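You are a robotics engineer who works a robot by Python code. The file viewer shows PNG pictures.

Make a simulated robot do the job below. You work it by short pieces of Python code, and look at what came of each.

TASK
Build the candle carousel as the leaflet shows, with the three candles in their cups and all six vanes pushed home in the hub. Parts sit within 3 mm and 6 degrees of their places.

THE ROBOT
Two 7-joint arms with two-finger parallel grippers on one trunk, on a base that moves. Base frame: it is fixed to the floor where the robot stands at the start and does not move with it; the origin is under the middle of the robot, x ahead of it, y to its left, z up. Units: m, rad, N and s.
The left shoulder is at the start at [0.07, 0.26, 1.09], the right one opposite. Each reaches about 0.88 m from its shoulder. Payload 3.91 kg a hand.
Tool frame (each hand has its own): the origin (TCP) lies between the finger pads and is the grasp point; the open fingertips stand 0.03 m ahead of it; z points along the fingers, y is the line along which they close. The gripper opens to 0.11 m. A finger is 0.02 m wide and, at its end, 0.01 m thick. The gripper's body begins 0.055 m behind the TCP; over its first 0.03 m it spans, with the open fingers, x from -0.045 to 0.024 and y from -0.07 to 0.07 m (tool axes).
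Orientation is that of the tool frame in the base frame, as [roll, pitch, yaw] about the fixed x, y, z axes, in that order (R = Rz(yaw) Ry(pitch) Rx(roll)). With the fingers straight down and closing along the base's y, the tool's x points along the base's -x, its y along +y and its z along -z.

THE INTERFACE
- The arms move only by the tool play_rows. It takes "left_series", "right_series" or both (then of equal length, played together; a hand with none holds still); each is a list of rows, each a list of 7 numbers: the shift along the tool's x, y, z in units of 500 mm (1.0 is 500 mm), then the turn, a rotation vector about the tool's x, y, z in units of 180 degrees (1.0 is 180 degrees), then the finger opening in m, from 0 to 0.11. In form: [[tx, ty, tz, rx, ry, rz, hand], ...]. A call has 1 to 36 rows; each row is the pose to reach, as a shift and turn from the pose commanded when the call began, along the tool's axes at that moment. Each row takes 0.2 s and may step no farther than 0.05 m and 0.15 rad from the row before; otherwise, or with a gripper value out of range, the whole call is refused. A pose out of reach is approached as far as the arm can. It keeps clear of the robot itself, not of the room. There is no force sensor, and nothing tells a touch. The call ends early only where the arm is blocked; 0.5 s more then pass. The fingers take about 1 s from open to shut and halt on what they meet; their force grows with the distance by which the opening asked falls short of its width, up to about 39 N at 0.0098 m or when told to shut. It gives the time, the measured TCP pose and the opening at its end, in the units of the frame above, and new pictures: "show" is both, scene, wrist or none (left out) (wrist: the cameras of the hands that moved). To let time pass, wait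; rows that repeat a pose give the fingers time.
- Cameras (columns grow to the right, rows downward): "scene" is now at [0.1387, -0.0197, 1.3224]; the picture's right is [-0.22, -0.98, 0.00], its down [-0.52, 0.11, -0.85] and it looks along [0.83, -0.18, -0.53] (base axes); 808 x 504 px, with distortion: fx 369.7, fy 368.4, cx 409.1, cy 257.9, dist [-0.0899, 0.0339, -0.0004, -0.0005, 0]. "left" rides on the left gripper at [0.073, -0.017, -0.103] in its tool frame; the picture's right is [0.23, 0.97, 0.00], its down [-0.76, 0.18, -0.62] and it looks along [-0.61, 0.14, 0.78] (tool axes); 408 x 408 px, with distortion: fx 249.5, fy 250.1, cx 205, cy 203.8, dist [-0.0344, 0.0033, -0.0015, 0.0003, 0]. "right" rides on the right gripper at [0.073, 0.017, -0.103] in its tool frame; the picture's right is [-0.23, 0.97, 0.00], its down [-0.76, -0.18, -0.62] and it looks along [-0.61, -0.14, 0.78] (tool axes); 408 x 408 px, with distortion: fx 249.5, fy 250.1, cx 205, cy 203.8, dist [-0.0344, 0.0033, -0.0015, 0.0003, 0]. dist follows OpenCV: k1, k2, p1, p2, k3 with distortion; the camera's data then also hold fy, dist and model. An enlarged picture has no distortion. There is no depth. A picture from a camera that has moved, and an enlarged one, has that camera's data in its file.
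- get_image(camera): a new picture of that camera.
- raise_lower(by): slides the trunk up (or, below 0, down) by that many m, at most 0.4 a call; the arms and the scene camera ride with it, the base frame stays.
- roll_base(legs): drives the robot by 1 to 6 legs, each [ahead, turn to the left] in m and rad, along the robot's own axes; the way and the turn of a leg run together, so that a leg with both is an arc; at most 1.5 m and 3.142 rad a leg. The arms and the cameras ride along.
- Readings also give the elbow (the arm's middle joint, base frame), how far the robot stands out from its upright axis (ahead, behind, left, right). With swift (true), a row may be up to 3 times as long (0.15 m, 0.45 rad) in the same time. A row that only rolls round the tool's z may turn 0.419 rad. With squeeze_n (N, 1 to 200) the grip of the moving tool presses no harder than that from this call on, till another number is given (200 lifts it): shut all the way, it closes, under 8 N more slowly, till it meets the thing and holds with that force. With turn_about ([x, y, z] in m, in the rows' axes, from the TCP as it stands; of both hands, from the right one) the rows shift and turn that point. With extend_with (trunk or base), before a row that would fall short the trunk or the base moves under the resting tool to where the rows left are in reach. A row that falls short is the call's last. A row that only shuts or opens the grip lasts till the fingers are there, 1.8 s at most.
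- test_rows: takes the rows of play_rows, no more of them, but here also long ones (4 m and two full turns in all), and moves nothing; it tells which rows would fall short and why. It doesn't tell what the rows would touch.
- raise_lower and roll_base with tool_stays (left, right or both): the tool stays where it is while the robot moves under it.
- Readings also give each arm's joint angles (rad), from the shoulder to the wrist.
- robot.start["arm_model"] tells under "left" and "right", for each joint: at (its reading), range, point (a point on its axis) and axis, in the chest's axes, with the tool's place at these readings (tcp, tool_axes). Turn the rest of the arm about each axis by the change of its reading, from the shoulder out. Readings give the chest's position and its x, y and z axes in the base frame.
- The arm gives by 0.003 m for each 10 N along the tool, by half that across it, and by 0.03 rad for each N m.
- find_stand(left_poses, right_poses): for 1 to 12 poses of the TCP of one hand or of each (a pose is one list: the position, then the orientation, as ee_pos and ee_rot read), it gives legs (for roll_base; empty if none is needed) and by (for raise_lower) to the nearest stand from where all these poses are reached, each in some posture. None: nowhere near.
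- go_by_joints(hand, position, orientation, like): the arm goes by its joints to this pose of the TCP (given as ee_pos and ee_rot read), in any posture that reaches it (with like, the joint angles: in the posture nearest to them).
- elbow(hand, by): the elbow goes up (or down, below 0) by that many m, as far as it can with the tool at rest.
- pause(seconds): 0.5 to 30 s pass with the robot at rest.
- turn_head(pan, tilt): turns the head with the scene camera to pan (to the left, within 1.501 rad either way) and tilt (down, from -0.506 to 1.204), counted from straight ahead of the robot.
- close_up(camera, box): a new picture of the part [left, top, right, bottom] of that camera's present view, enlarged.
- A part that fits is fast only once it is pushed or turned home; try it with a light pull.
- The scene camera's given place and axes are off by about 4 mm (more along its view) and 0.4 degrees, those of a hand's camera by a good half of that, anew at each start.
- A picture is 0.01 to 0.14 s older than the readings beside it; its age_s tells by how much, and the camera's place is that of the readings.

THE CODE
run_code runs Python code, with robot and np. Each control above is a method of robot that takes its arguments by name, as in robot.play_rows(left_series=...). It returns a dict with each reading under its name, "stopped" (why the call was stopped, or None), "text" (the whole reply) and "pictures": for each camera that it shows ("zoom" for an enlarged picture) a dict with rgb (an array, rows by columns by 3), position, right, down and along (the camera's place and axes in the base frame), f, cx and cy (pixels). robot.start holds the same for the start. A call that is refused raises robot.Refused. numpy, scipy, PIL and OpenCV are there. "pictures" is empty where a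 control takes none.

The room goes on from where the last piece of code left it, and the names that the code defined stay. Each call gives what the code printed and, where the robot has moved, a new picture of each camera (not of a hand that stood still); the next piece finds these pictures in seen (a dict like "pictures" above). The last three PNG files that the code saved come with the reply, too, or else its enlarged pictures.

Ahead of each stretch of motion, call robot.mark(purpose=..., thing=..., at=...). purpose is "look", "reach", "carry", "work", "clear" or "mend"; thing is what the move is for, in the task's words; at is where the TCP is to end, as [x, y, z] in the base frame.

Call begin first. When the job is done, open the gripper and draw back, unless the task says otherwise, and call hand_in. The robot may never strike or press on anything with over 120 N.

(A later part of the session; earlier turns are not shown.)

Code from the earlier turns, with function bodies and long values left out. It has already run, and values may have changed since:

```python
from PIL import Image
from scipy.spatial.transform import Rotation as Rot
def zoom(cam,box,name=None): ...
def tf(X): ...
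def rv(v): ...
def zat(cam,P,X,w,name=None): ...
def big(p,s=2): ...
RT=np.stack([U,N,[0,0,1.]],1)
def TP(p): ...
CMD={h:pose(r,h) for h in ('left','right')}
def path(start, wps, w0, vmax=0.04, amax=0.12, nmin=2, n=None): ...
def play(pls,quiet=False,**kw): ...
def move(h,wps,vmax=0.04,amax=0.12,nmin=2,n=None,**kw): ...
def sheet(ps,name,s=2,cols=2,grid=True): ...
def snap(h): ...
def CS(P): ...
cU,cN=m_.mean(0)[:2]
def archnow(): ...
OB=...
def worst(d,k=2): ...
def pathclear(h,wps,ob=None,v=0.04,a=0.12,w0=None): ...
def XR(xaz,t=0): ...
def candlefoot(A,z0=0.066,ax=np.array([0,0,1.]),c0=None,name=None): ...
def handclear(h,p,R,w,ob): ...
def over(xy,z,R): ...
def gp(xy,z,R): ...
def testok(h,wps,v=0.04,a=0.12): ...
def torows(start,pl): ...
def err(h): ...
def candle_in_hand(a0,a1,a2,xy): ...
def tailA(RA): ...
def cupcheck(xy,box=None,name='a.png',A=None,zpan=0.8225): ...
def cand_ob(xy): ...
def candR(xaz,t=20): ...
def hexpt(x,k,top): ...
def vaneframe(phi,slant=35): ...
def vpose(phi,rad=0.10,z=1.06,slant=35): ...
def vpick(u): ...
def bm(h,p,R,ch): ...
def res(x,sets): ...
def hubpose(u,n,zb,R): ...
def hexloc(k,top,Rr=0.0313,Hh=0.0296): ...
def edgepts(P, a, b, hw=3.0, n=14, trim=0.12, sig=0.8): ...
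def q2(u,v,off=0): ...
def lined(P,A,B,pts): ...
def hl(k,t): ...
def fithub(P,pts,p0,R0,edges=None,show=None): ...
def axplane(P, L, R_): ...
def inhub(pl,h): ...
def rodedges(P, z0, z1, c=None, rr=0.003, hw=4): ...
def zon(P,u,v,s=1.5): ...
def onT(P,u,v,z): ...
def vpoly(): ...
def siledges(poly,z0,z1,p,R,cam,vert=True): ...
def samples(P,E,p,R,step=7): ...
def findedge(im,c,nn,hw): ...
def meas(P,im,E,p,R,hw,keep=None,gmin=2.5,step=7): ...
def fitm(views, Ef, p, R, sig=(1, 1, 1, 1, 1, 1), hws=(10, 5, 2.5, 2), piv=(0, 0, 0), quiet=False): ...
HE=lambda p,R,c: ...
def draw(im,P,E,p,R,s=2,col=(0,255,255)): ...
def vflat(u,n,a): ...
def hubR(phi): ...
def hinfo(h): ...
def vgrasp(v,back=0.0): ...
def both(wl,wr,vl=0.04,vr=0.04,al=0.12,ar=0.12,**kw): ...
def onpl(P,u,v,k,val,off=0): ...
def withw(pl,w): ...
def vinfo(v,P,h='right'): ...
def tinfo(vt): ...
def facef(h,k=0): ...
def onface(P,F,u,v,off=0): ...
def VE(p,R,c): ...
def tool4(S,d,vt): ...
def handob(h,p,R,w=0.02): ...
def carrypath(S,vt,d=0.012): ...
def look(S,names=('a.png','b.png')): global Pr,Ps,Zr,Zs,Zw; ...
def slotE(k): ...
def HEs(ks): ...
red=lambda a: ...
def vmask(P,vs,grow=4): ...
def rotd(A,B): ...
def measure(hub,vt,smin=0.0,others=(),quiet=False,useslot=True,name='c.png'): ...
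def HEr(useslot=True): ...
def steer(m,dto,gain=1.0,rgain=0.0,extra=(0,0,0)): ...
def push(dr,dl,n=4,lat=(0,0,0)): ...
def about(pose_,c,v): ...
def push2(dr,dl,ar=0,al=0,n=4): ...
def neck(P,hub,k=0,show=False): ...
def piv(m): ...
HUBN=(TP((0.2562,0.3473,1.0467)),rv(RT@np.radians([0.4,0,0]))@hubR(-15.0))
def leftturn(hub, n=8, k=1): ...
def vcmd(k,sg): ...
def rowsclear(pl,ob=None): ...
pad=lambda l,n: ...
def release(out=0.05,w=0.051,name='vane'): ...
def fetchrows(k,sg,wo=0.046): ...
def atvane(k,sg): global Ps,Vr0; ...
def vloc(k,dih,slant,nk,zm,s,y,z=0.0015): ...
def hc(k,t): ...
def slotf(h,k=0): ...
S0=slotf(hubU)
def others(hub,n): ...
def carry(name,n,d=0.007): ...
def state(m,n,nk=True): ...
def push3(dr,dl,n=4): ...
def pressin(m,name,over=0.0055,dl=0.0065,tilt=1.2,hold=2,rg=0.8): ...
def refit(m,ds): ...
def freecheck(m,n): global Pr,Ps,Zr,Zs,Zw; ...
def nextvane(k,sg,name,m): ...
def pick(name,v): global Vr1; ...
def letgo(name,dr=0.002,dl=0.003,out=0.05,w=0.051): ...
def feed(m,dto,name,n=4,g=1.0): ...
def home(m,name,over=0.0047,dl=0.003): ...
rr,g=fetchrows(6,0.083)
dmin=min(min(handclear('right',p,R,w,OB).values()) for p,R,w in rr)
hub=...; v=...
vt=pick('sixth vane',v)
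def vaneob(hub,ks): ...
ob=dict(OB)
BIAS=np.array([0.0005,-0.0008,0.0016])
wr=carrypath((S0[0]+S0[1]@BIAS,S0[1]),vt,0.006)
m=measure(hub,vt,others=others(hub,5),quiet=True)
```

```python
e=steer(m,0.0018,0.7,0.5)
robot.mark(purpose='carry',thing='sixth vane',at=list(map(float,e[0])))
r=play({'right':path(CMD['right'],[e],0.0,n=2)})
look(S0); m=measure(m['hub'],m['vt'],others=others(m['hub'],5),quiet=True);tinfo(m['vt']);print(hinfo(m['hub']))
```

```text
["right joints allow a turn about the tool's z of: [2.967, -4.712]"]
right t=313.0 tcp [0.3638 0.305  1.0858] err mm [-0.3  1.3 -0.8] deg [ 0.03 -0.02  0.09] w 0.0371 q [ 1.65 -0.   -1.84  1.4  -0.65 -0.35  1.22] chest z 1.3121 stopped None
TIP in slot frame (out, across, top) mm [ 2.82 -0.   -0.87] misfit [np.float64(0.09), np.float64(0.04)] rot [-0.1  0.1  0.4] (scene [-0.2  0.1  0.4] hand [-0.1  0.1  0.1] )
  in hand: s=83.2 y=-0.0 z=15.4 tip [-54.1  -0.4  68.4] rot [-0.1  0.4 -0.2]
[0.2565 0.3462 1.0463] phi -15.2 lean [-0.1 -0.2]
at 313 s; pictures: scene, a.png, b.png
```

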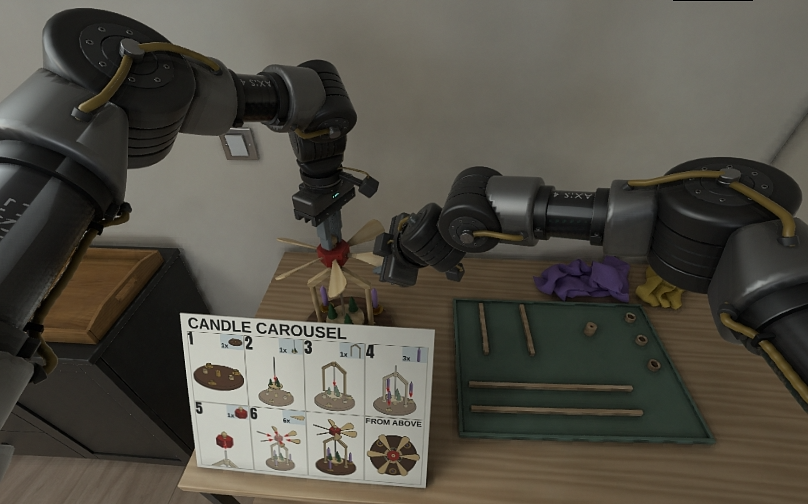

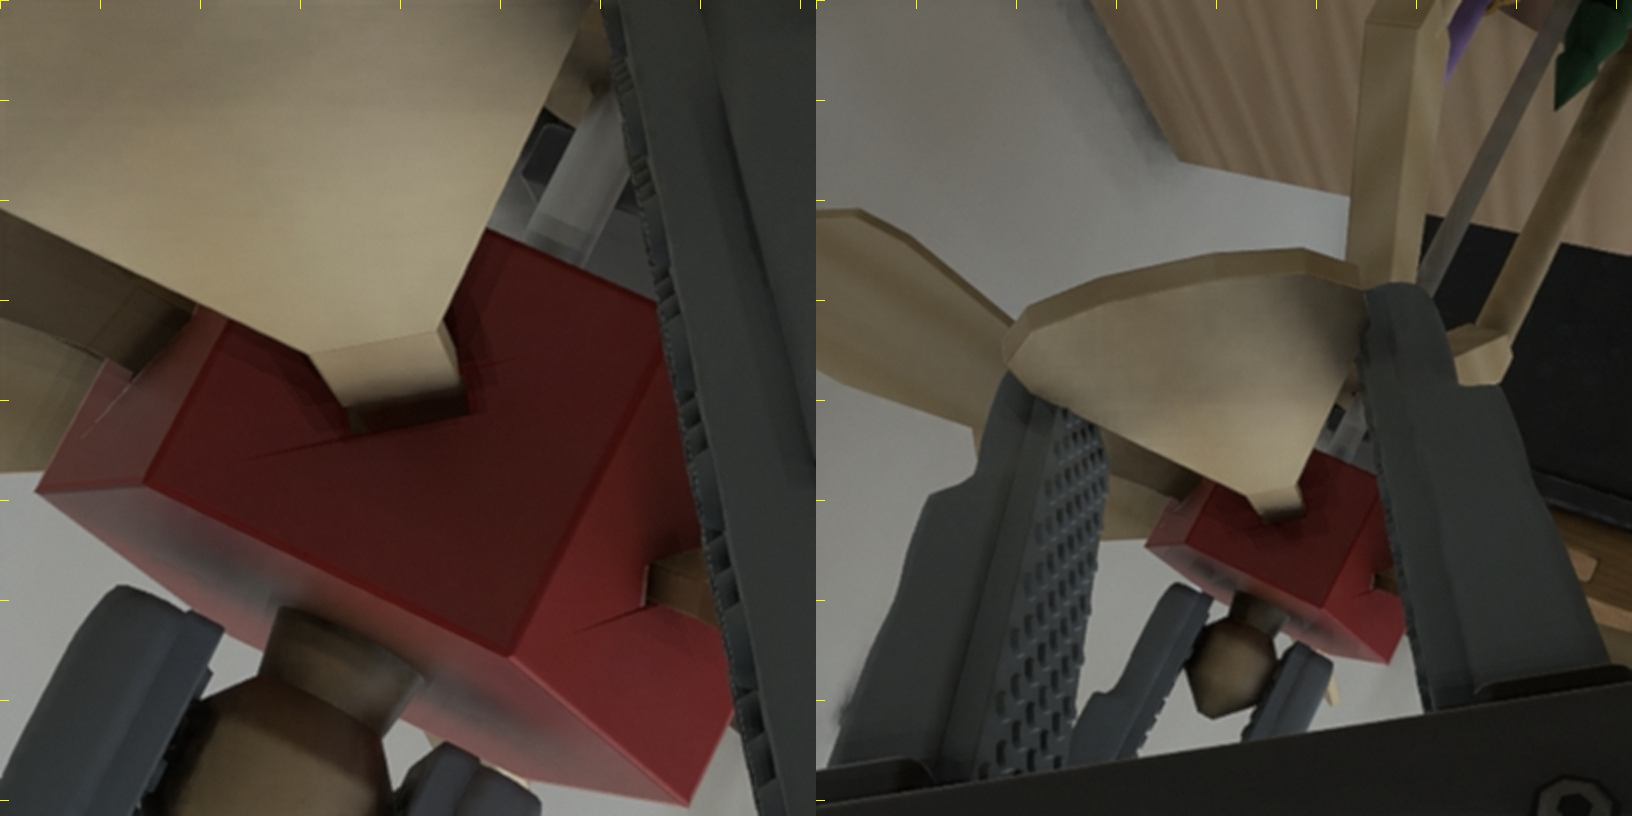

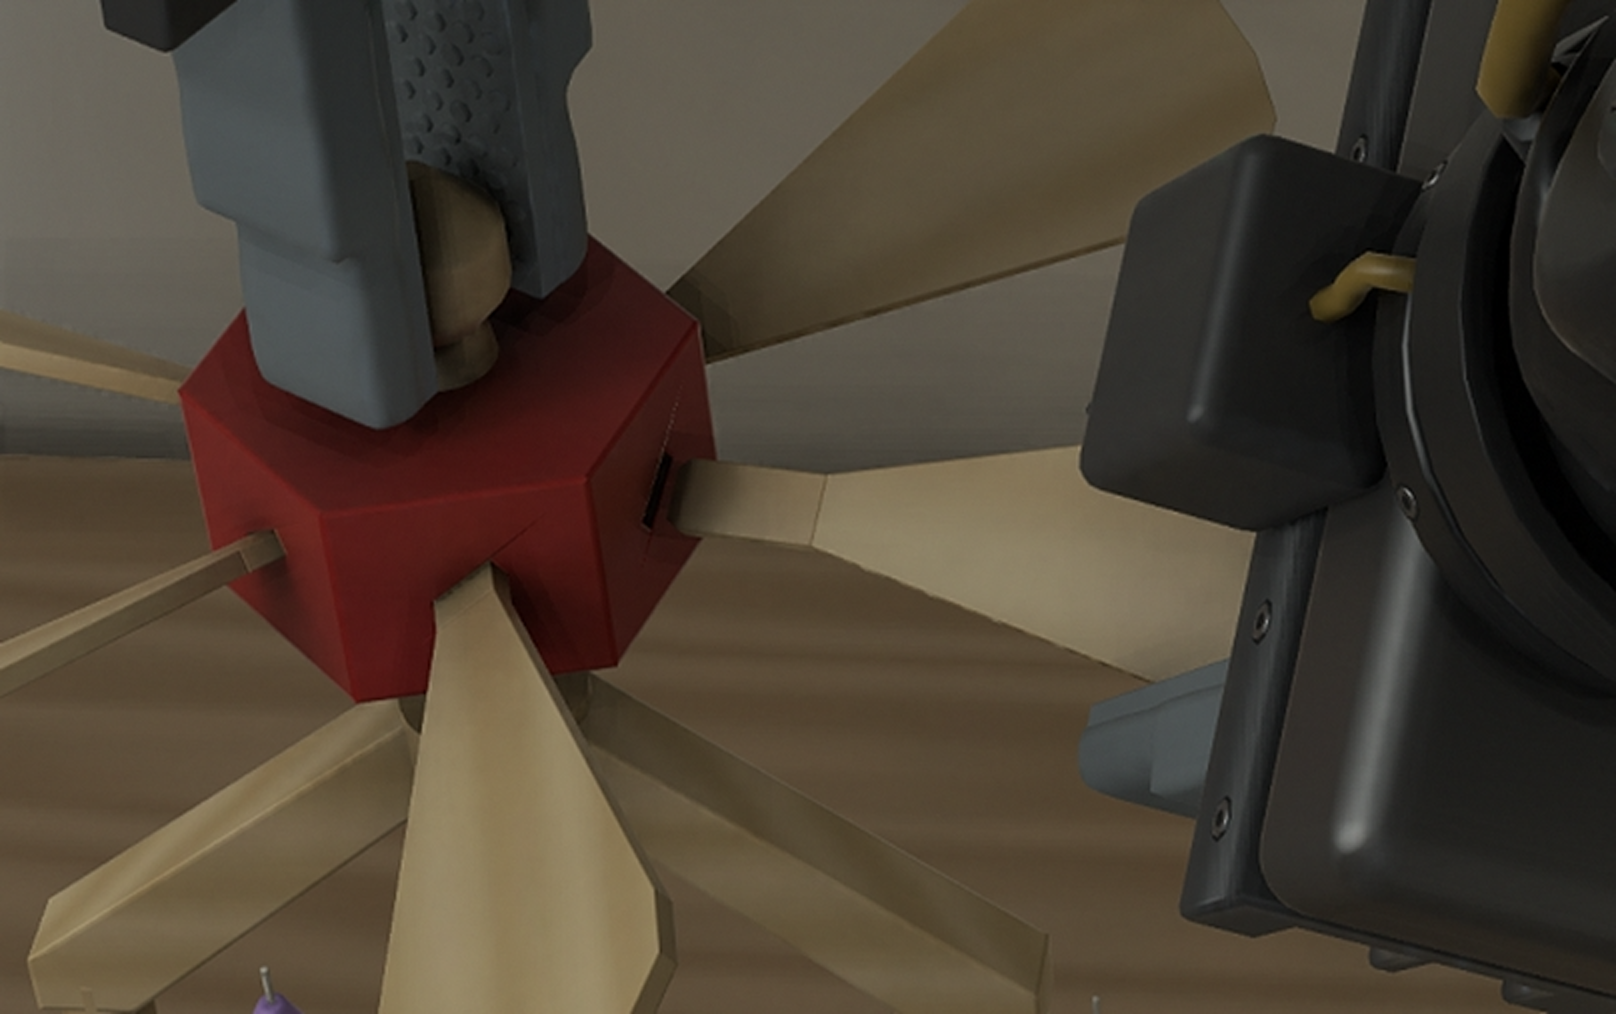

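```python
r=feed(m,-0.009,'sixth vane',g=1.2)
m=state(m,5)
```

```text
["right joints allow a turn about the tool's z of: [3.142, -4.712]"]
right t=314.4 tcp [0.3522 0.3069 1.0848] err mm [-0.4  0.6 -1.4] deg [-0.08  0.02  0.09] w 0.0371 q [ 1.64 -0.04 -1.84  1.35 -0.66 -0.34  1.21] chest z 1.3121 stopped None
TIP in slot frame (out, across, top) mm [-9.15 -0.15  0.79] misfit [np.float64(0.23), np.float64(0.12)] rot [-0.2 -0.1  0.3] (scene [-0.1 -0.1  0.3] hand [-0.2 -0.   0. ] )
  in hand: s=83.2 y=-0.0 z=15.5 tip [-54.2  -0.3  68.5] rot [-0.1  0.4 -0.2]
[0.2565 0.3463 1.0464] phi -15.0 lean [ 0.1 -0.2]
  NECK: seam at 9.65 mm (contrast 0.111), red ends at -0.00 -> shows 9.65
at 314 s; pictures: scene, right, a.png, b.png
```

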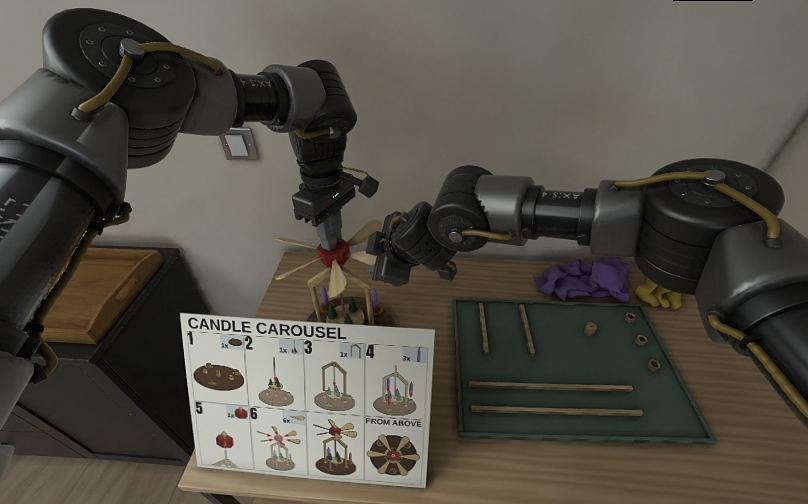

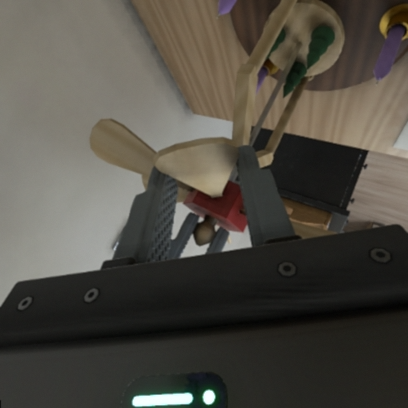

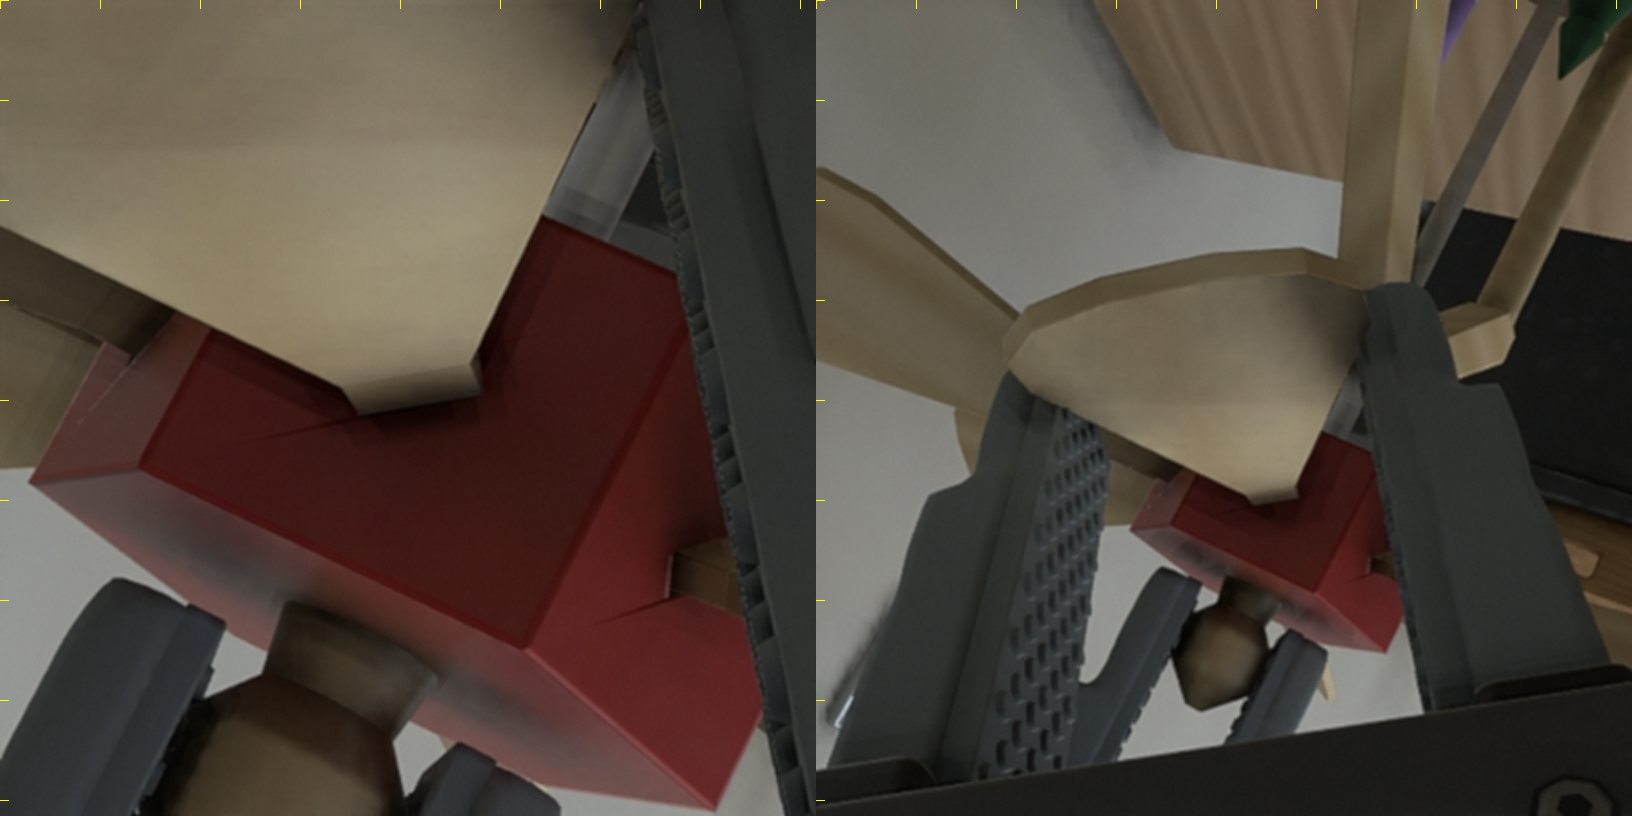

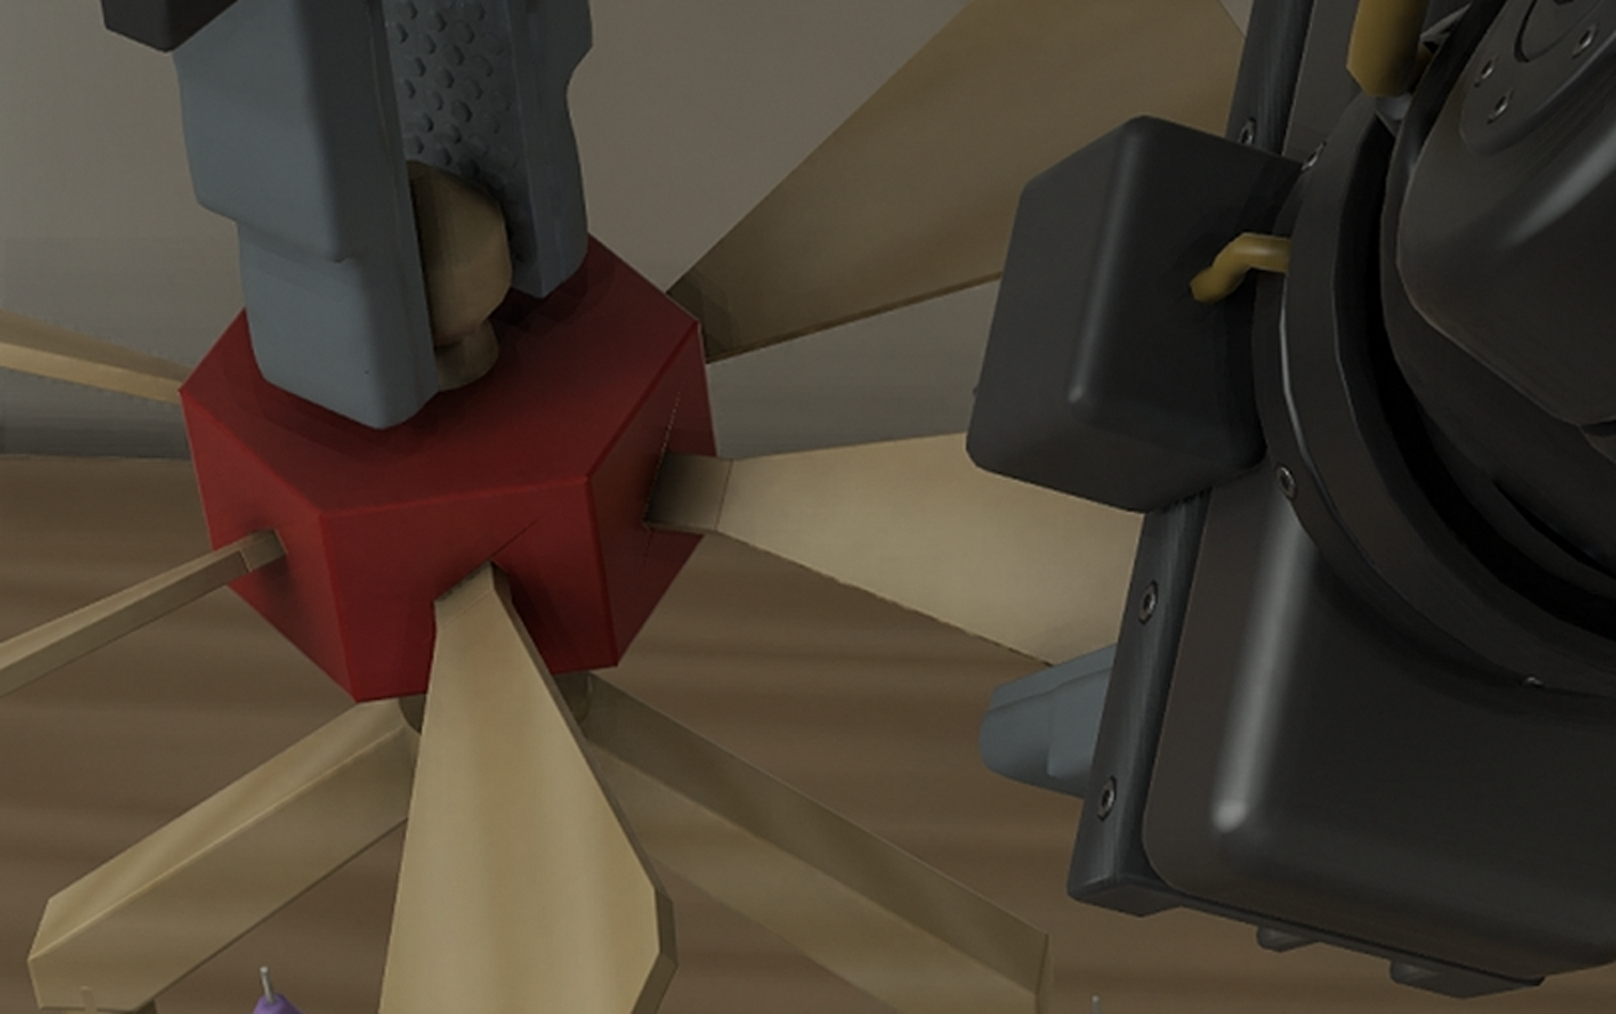

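```python
r=home(m,'sixth vane',over=0.0047,dl=0.003)
m=state(m,5)
```

```text
["left joints allow a turn about the tool's z of: [0.524, -5.76]", "right joints allow a turn about the tool's z of: [3.142, -4.712]"]
right t=315.6 tcp [0.347  0.3101 1.0851] err mm [ 3.4  1.5 -0.1] deg [ 0.02 -0.26 -0.23] w 0.0371 q [ 1.64 -0.06 -1.84  1.33 -0.67 -0.34  1.22] chest z 1.3121 stopped None
left t=315.6 tcp [0.2587 0.3451 1.1097] err mm [-1.5  0.  -0.4] deg [-0.05  0.37  0.3 ] w 0.0185 q [ 1.94  0.18 -2.35  1.08 -1.11  0.61 -2.61] chest z 1.3121 stopped None
TIP in slot frame (out, across, top) mm [-14.07  -0.18   0.33] misfit [np.float64(0.15), np.float64(0.07)] rot [-0.4 -1.7  1. ] (scene [-0.3 -1.8  1. ] hand [-0.4 -1.7  0.9] )
  in hand: s=83.2 y=-0.0 z=15.5 tip [-54.1  -0.3  68.5] rot [-0.1  0.4 -0.2]
[0.256  0.3466 1.0466] phi -14.9 lean [ 1.6 -0.7]
  NECK: seam at 4.65 mm (contrast 0.064), red ends at 0.10 -> shows 4.55
at 316 s; pictures: scene, right, a.png, b.png
```

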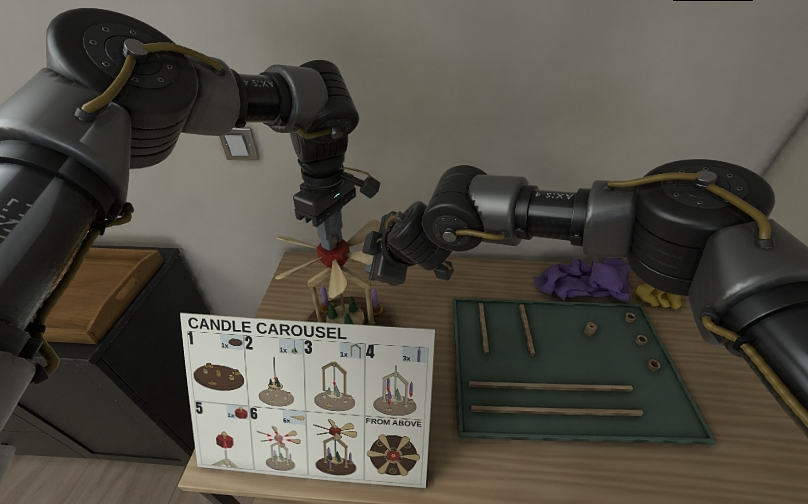

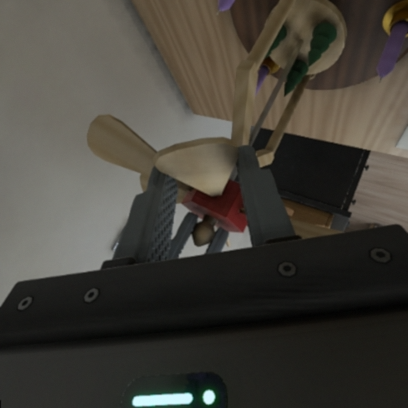

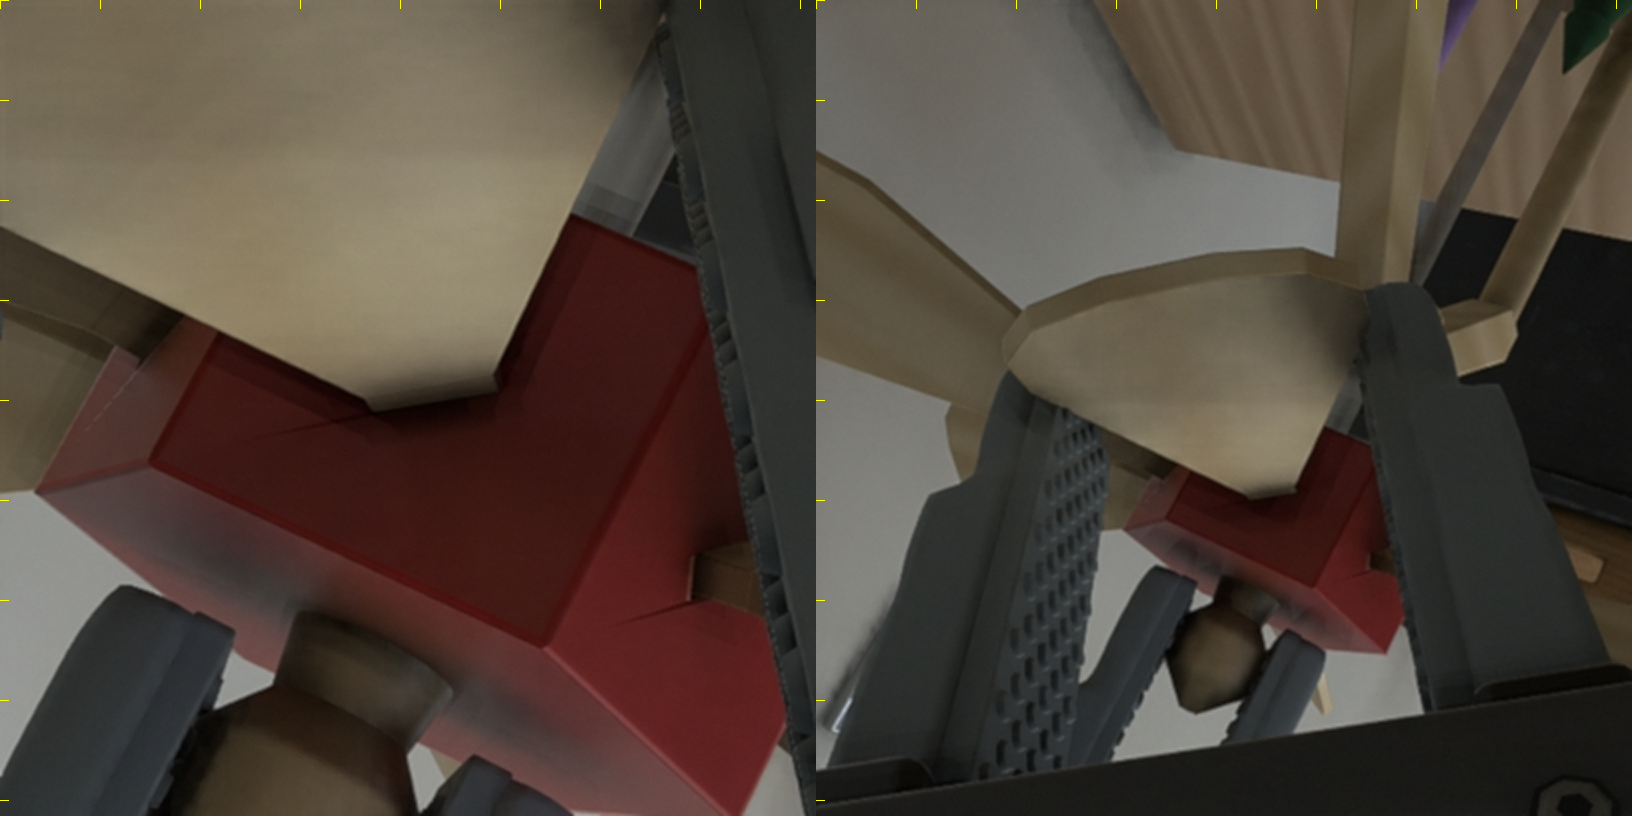

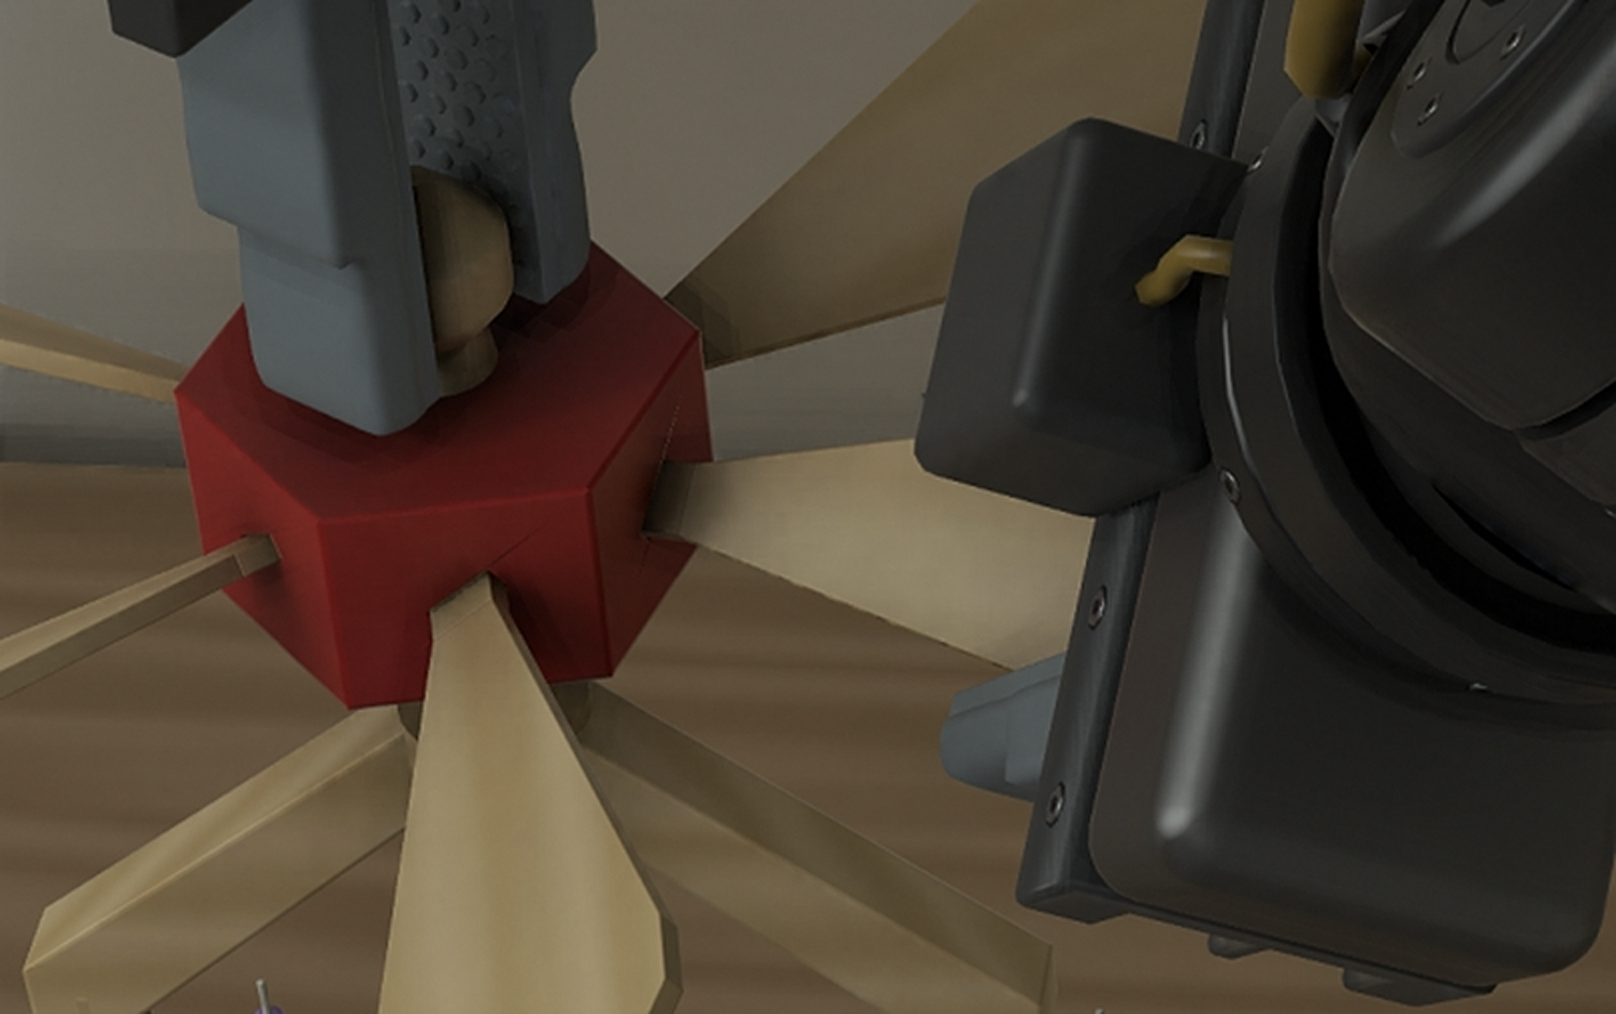

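```python
r=letgo('sixth vane',dr=0.0012,dl=0.003,out=0.055)
m=freecheck(m,5)
```

```text
["left joints allow a turn about the tool's z of: [0.524, -5.76]", "right joints allow a turn about the tool's z of: [2.967, -4.712]"]
TIP in slot frame (out, across, top) mm [-14.11   0.03   0.68] misfit [np.float64(0.06), np.float64(0.03)] rot [-0.   2.4 -0.4] (scene [-0.   2.4 -0.4] hand [-0.   2.4 -0.6] )
[0.2567 0.3465 1.0466] phi -15.1 lean [ 1.1 -0.7]
  NECK: seam at 5.30 mm (contrast 0.090), red ends at 0.05 -> shows 5.25
at 319 s; pictures: scene, right, a.png, b.png
```

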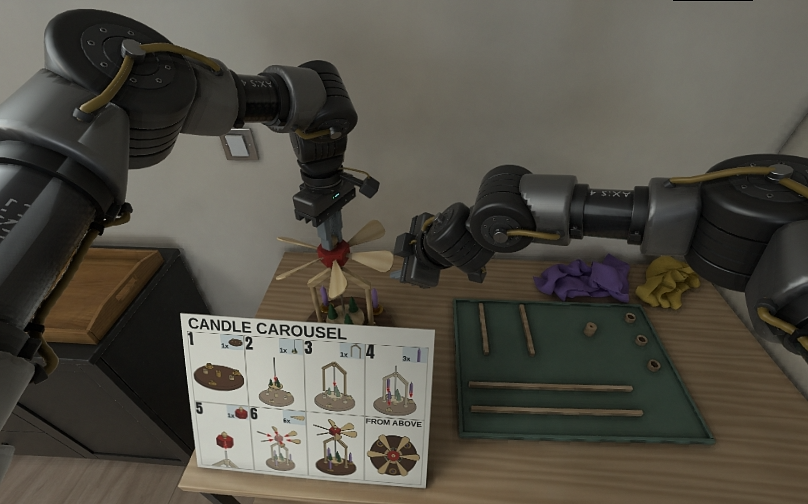

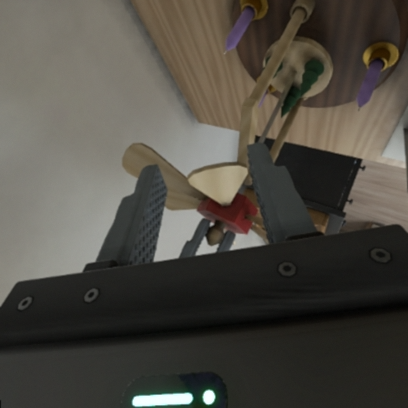

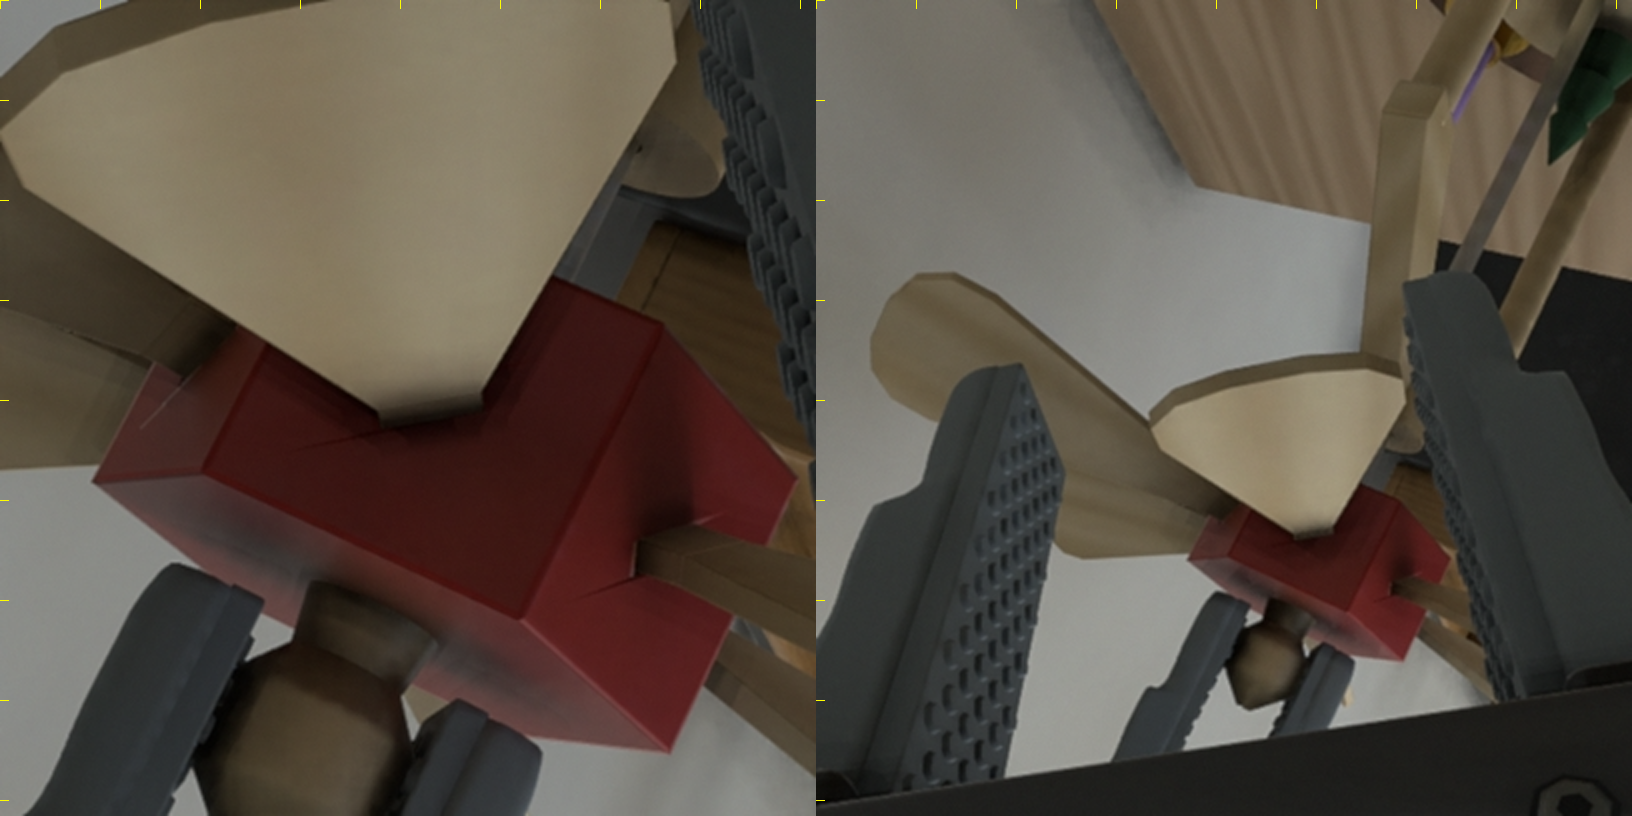

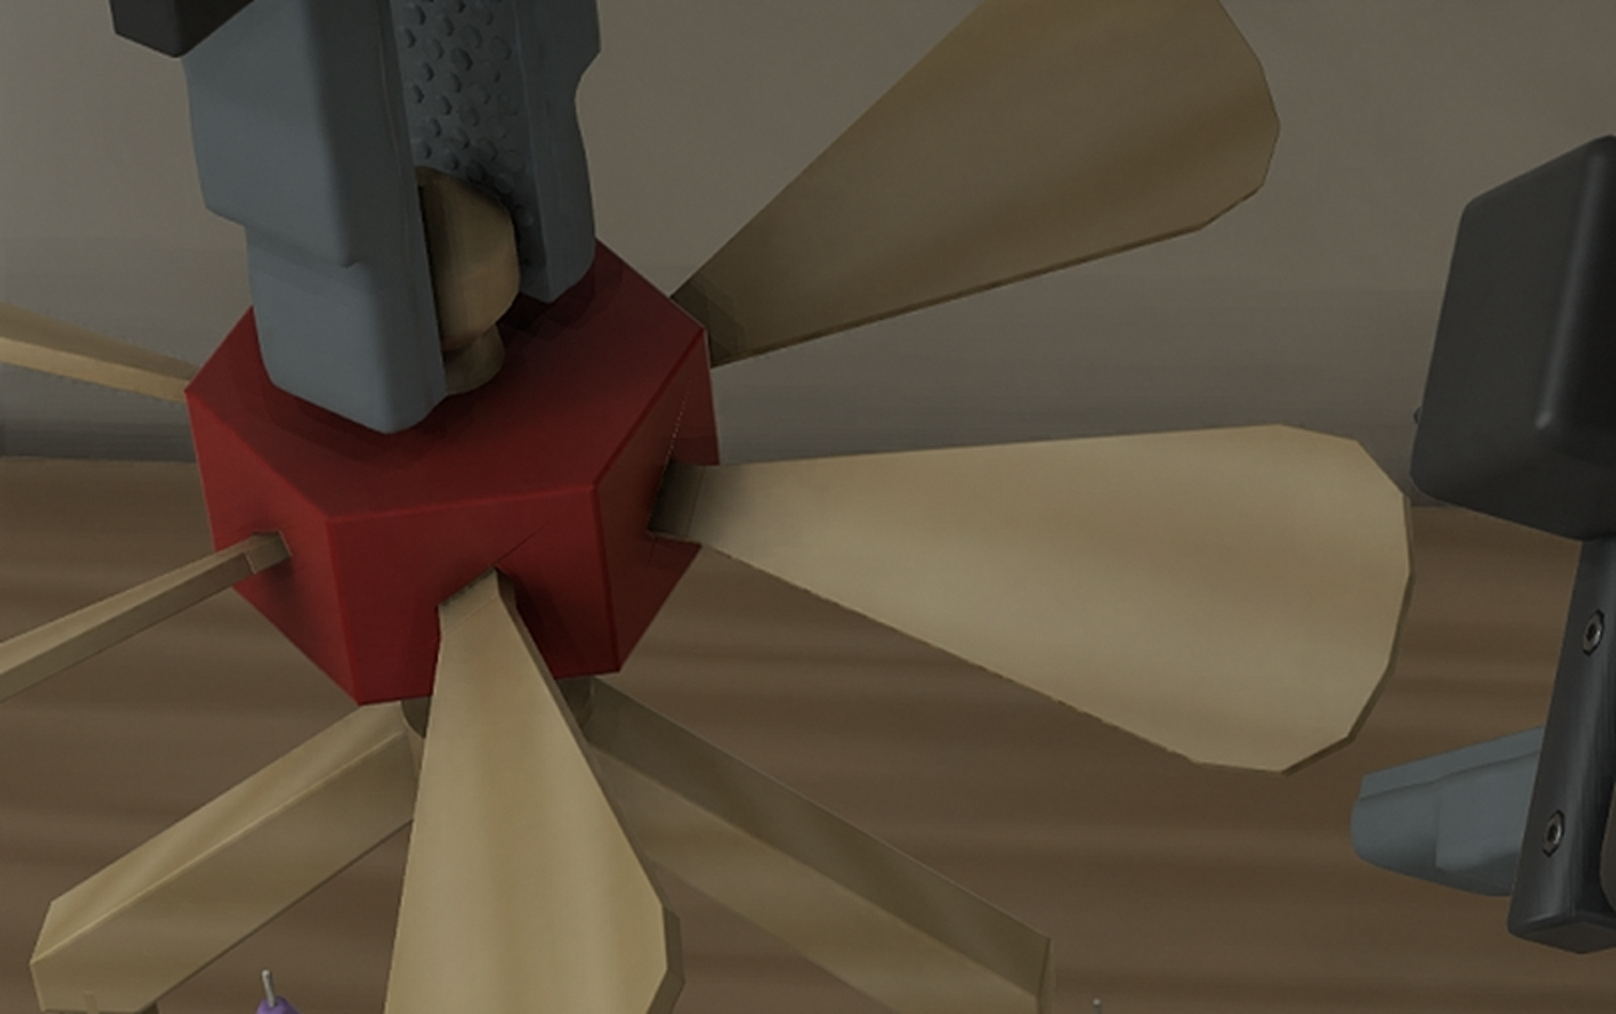

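```python
Ps=snap('scene');Pl=snap('left');Pr=snap('right')
Za=zat('scene',CS(Ps),TP((cU,cN,1.055)),150)
hubS=fitm([(CS(Za),None,red)],HEs([0]),*HUBN,sig=(.003,.003,.003,.02,.02,.05),hws=(10,6,3,2),piv=(0,0,0.015));print(hinfo(hubS))
Image.fromarray(big(Za,2)).save('a.png')
Z1=zoom('right',[210,0,408,150]);Z2=zoom('left',[110,0,300,130]);sheet([Z1,Z2],'b.png')
```

```text
fit n=50 inl=50 mad=0.07 moved [-0.8 -0.1 -0.5] [ 0.5 -0.9 -0.3]
[0.2565 0.3468 1.0462] phi -15.3 lean [ 1.  -0.6]
at 319 s; pictures: a.png, b.png
```

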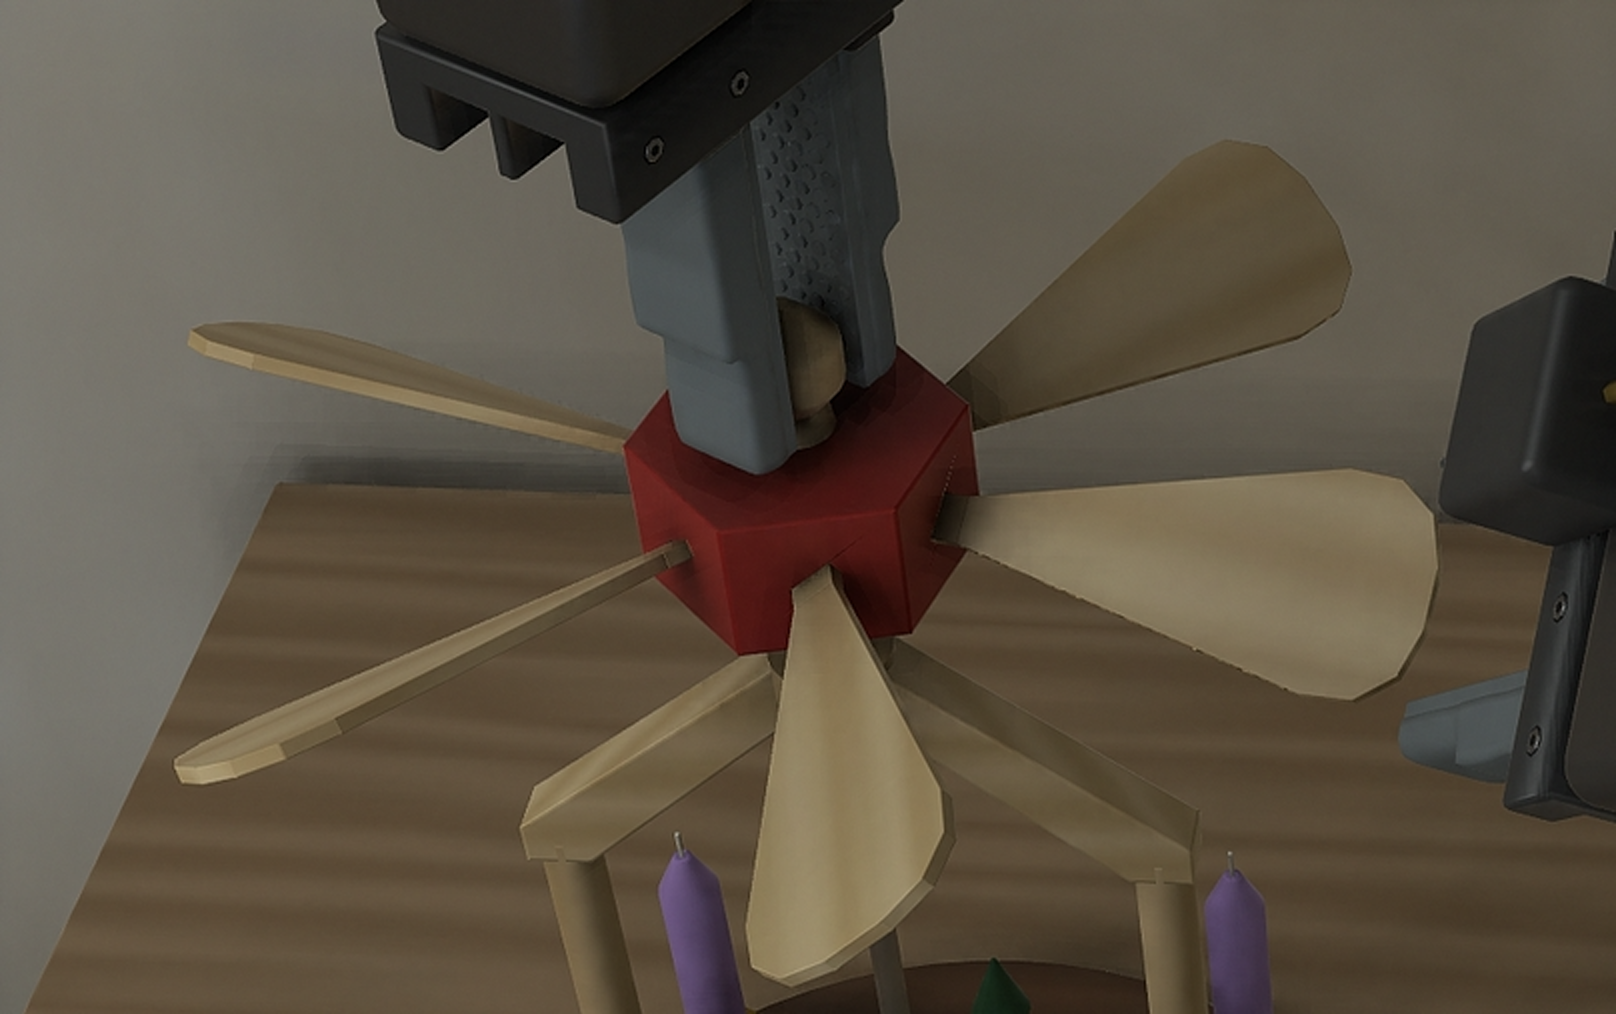

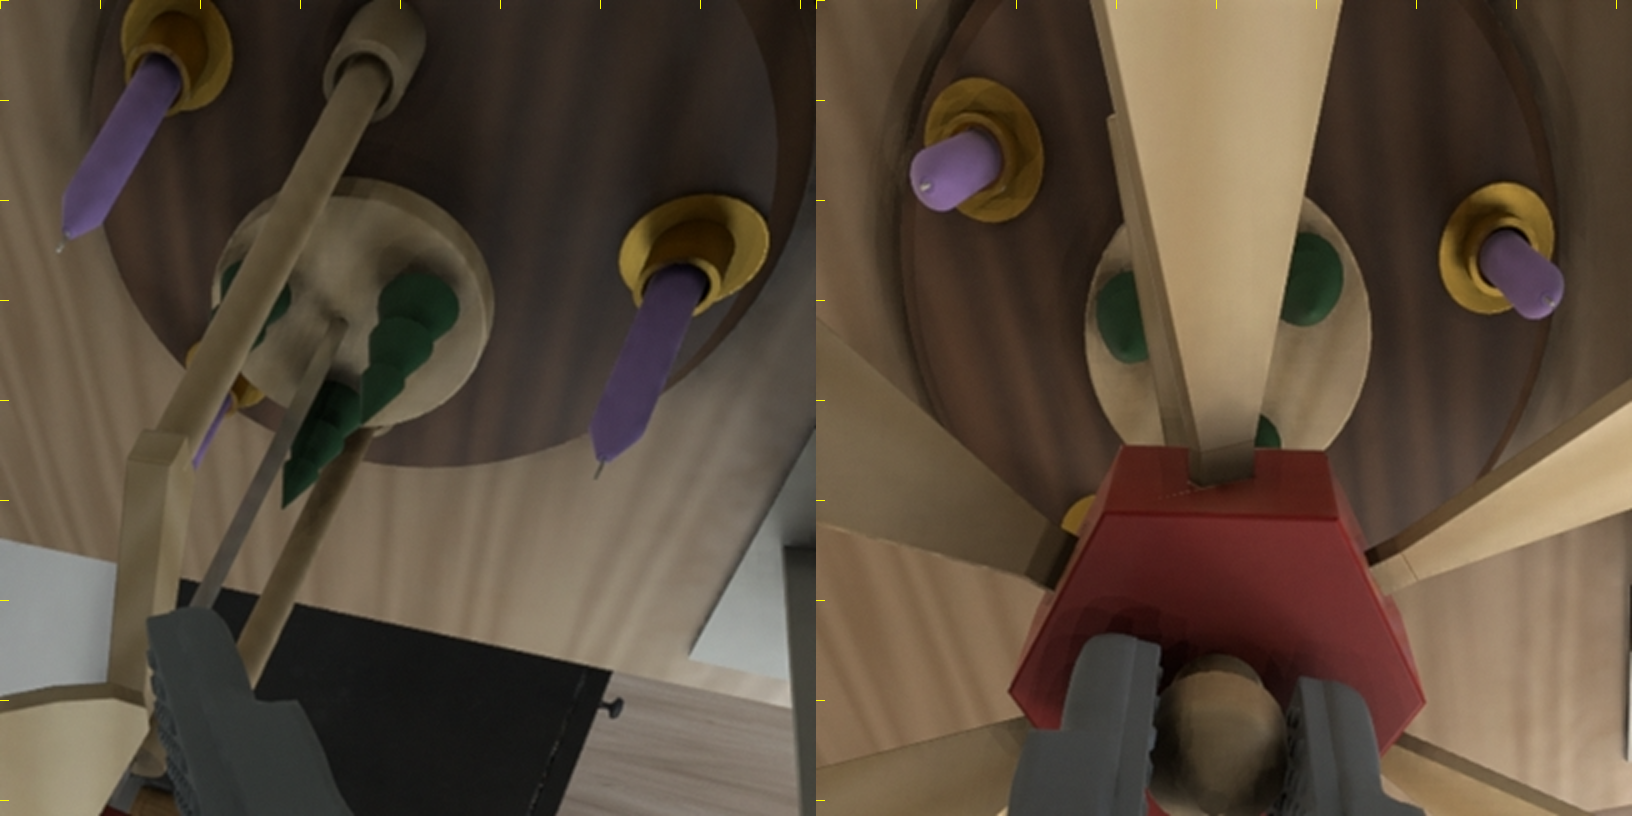

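```python
def vanefits(Z,hub,js=range(6),name='a.png',extra=None):
    Zc=CS(Z);img=big(Z,2).copy();out={}
    for j in js:
        S=slotf(hub,-j);v0=(S[0]-0.0142*S[1][:,0]+0.0006*S[1][:,2],S[1]@rv(np.radians([0,2.3,0])))
        v1=fitm([(Zc,lambda X,Xw,c:X[:,0]>0.035)],VE,*v0,sig=(.004,.0002,.0002,.01,.03,.03),hws=(8,5,3,2),piv=(0.006,0,0),quiet=True)
        d=S[1].T@(v1[0]-S[0]);ro=np.degrees(Rot.from_matrix(S[1].T@v1[1]).as_rotvec());c=S[1].T@(v1[0]+0.068*v1[1][:,0]-S[0])-[0.068-0.0143,0,0.0003]
        print('slot -%d: depth %.1f'%(j,d[0]*1e3),'rot',np.round(ro,1),'blade centre off mm',np.round(c*1e3,1),'n',sum(len(x[0]) for x in fitm.M));out[j]=v1
        img=draw(img,Zc,VE(*v1,np.array(Zc['position'])),*v1)
    Image.fromarray(img).save(name);return out
Za=zat('scene',CS(Ps),TP((cU,cN,1.055)),150)
o=vanefits(Za,hubS,[0,1,2,3,5])
```

```text
slot -0: depth -13.8 rot [-2.4  0.  -0.8] blade centre off mm [ 0.5 -0.8 -0.2] n 62
slot -1: depth -11.5 rot [ 3.5  0.6 -0. ] blade centre off mm [ 2.8 -0.3 -0.6] n 46
slot -2: depth -14.0 rot [ 0.1  2.5 -1.3] blade centre off mm [ 0.2 -1.5 -2.6] n 39
slot -3: depth -12.6 rot [ 3.7  1.7 -3.9] blade centre off mm [ 1.5 -4.1 -2.1] n 40
slot -5: depth -15.3 rot [ 0.6  1.3 -1.7] blade centre off mm [-1.1 -1.7 -1.2] n 60
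at 319 s; pictures: a.png
```

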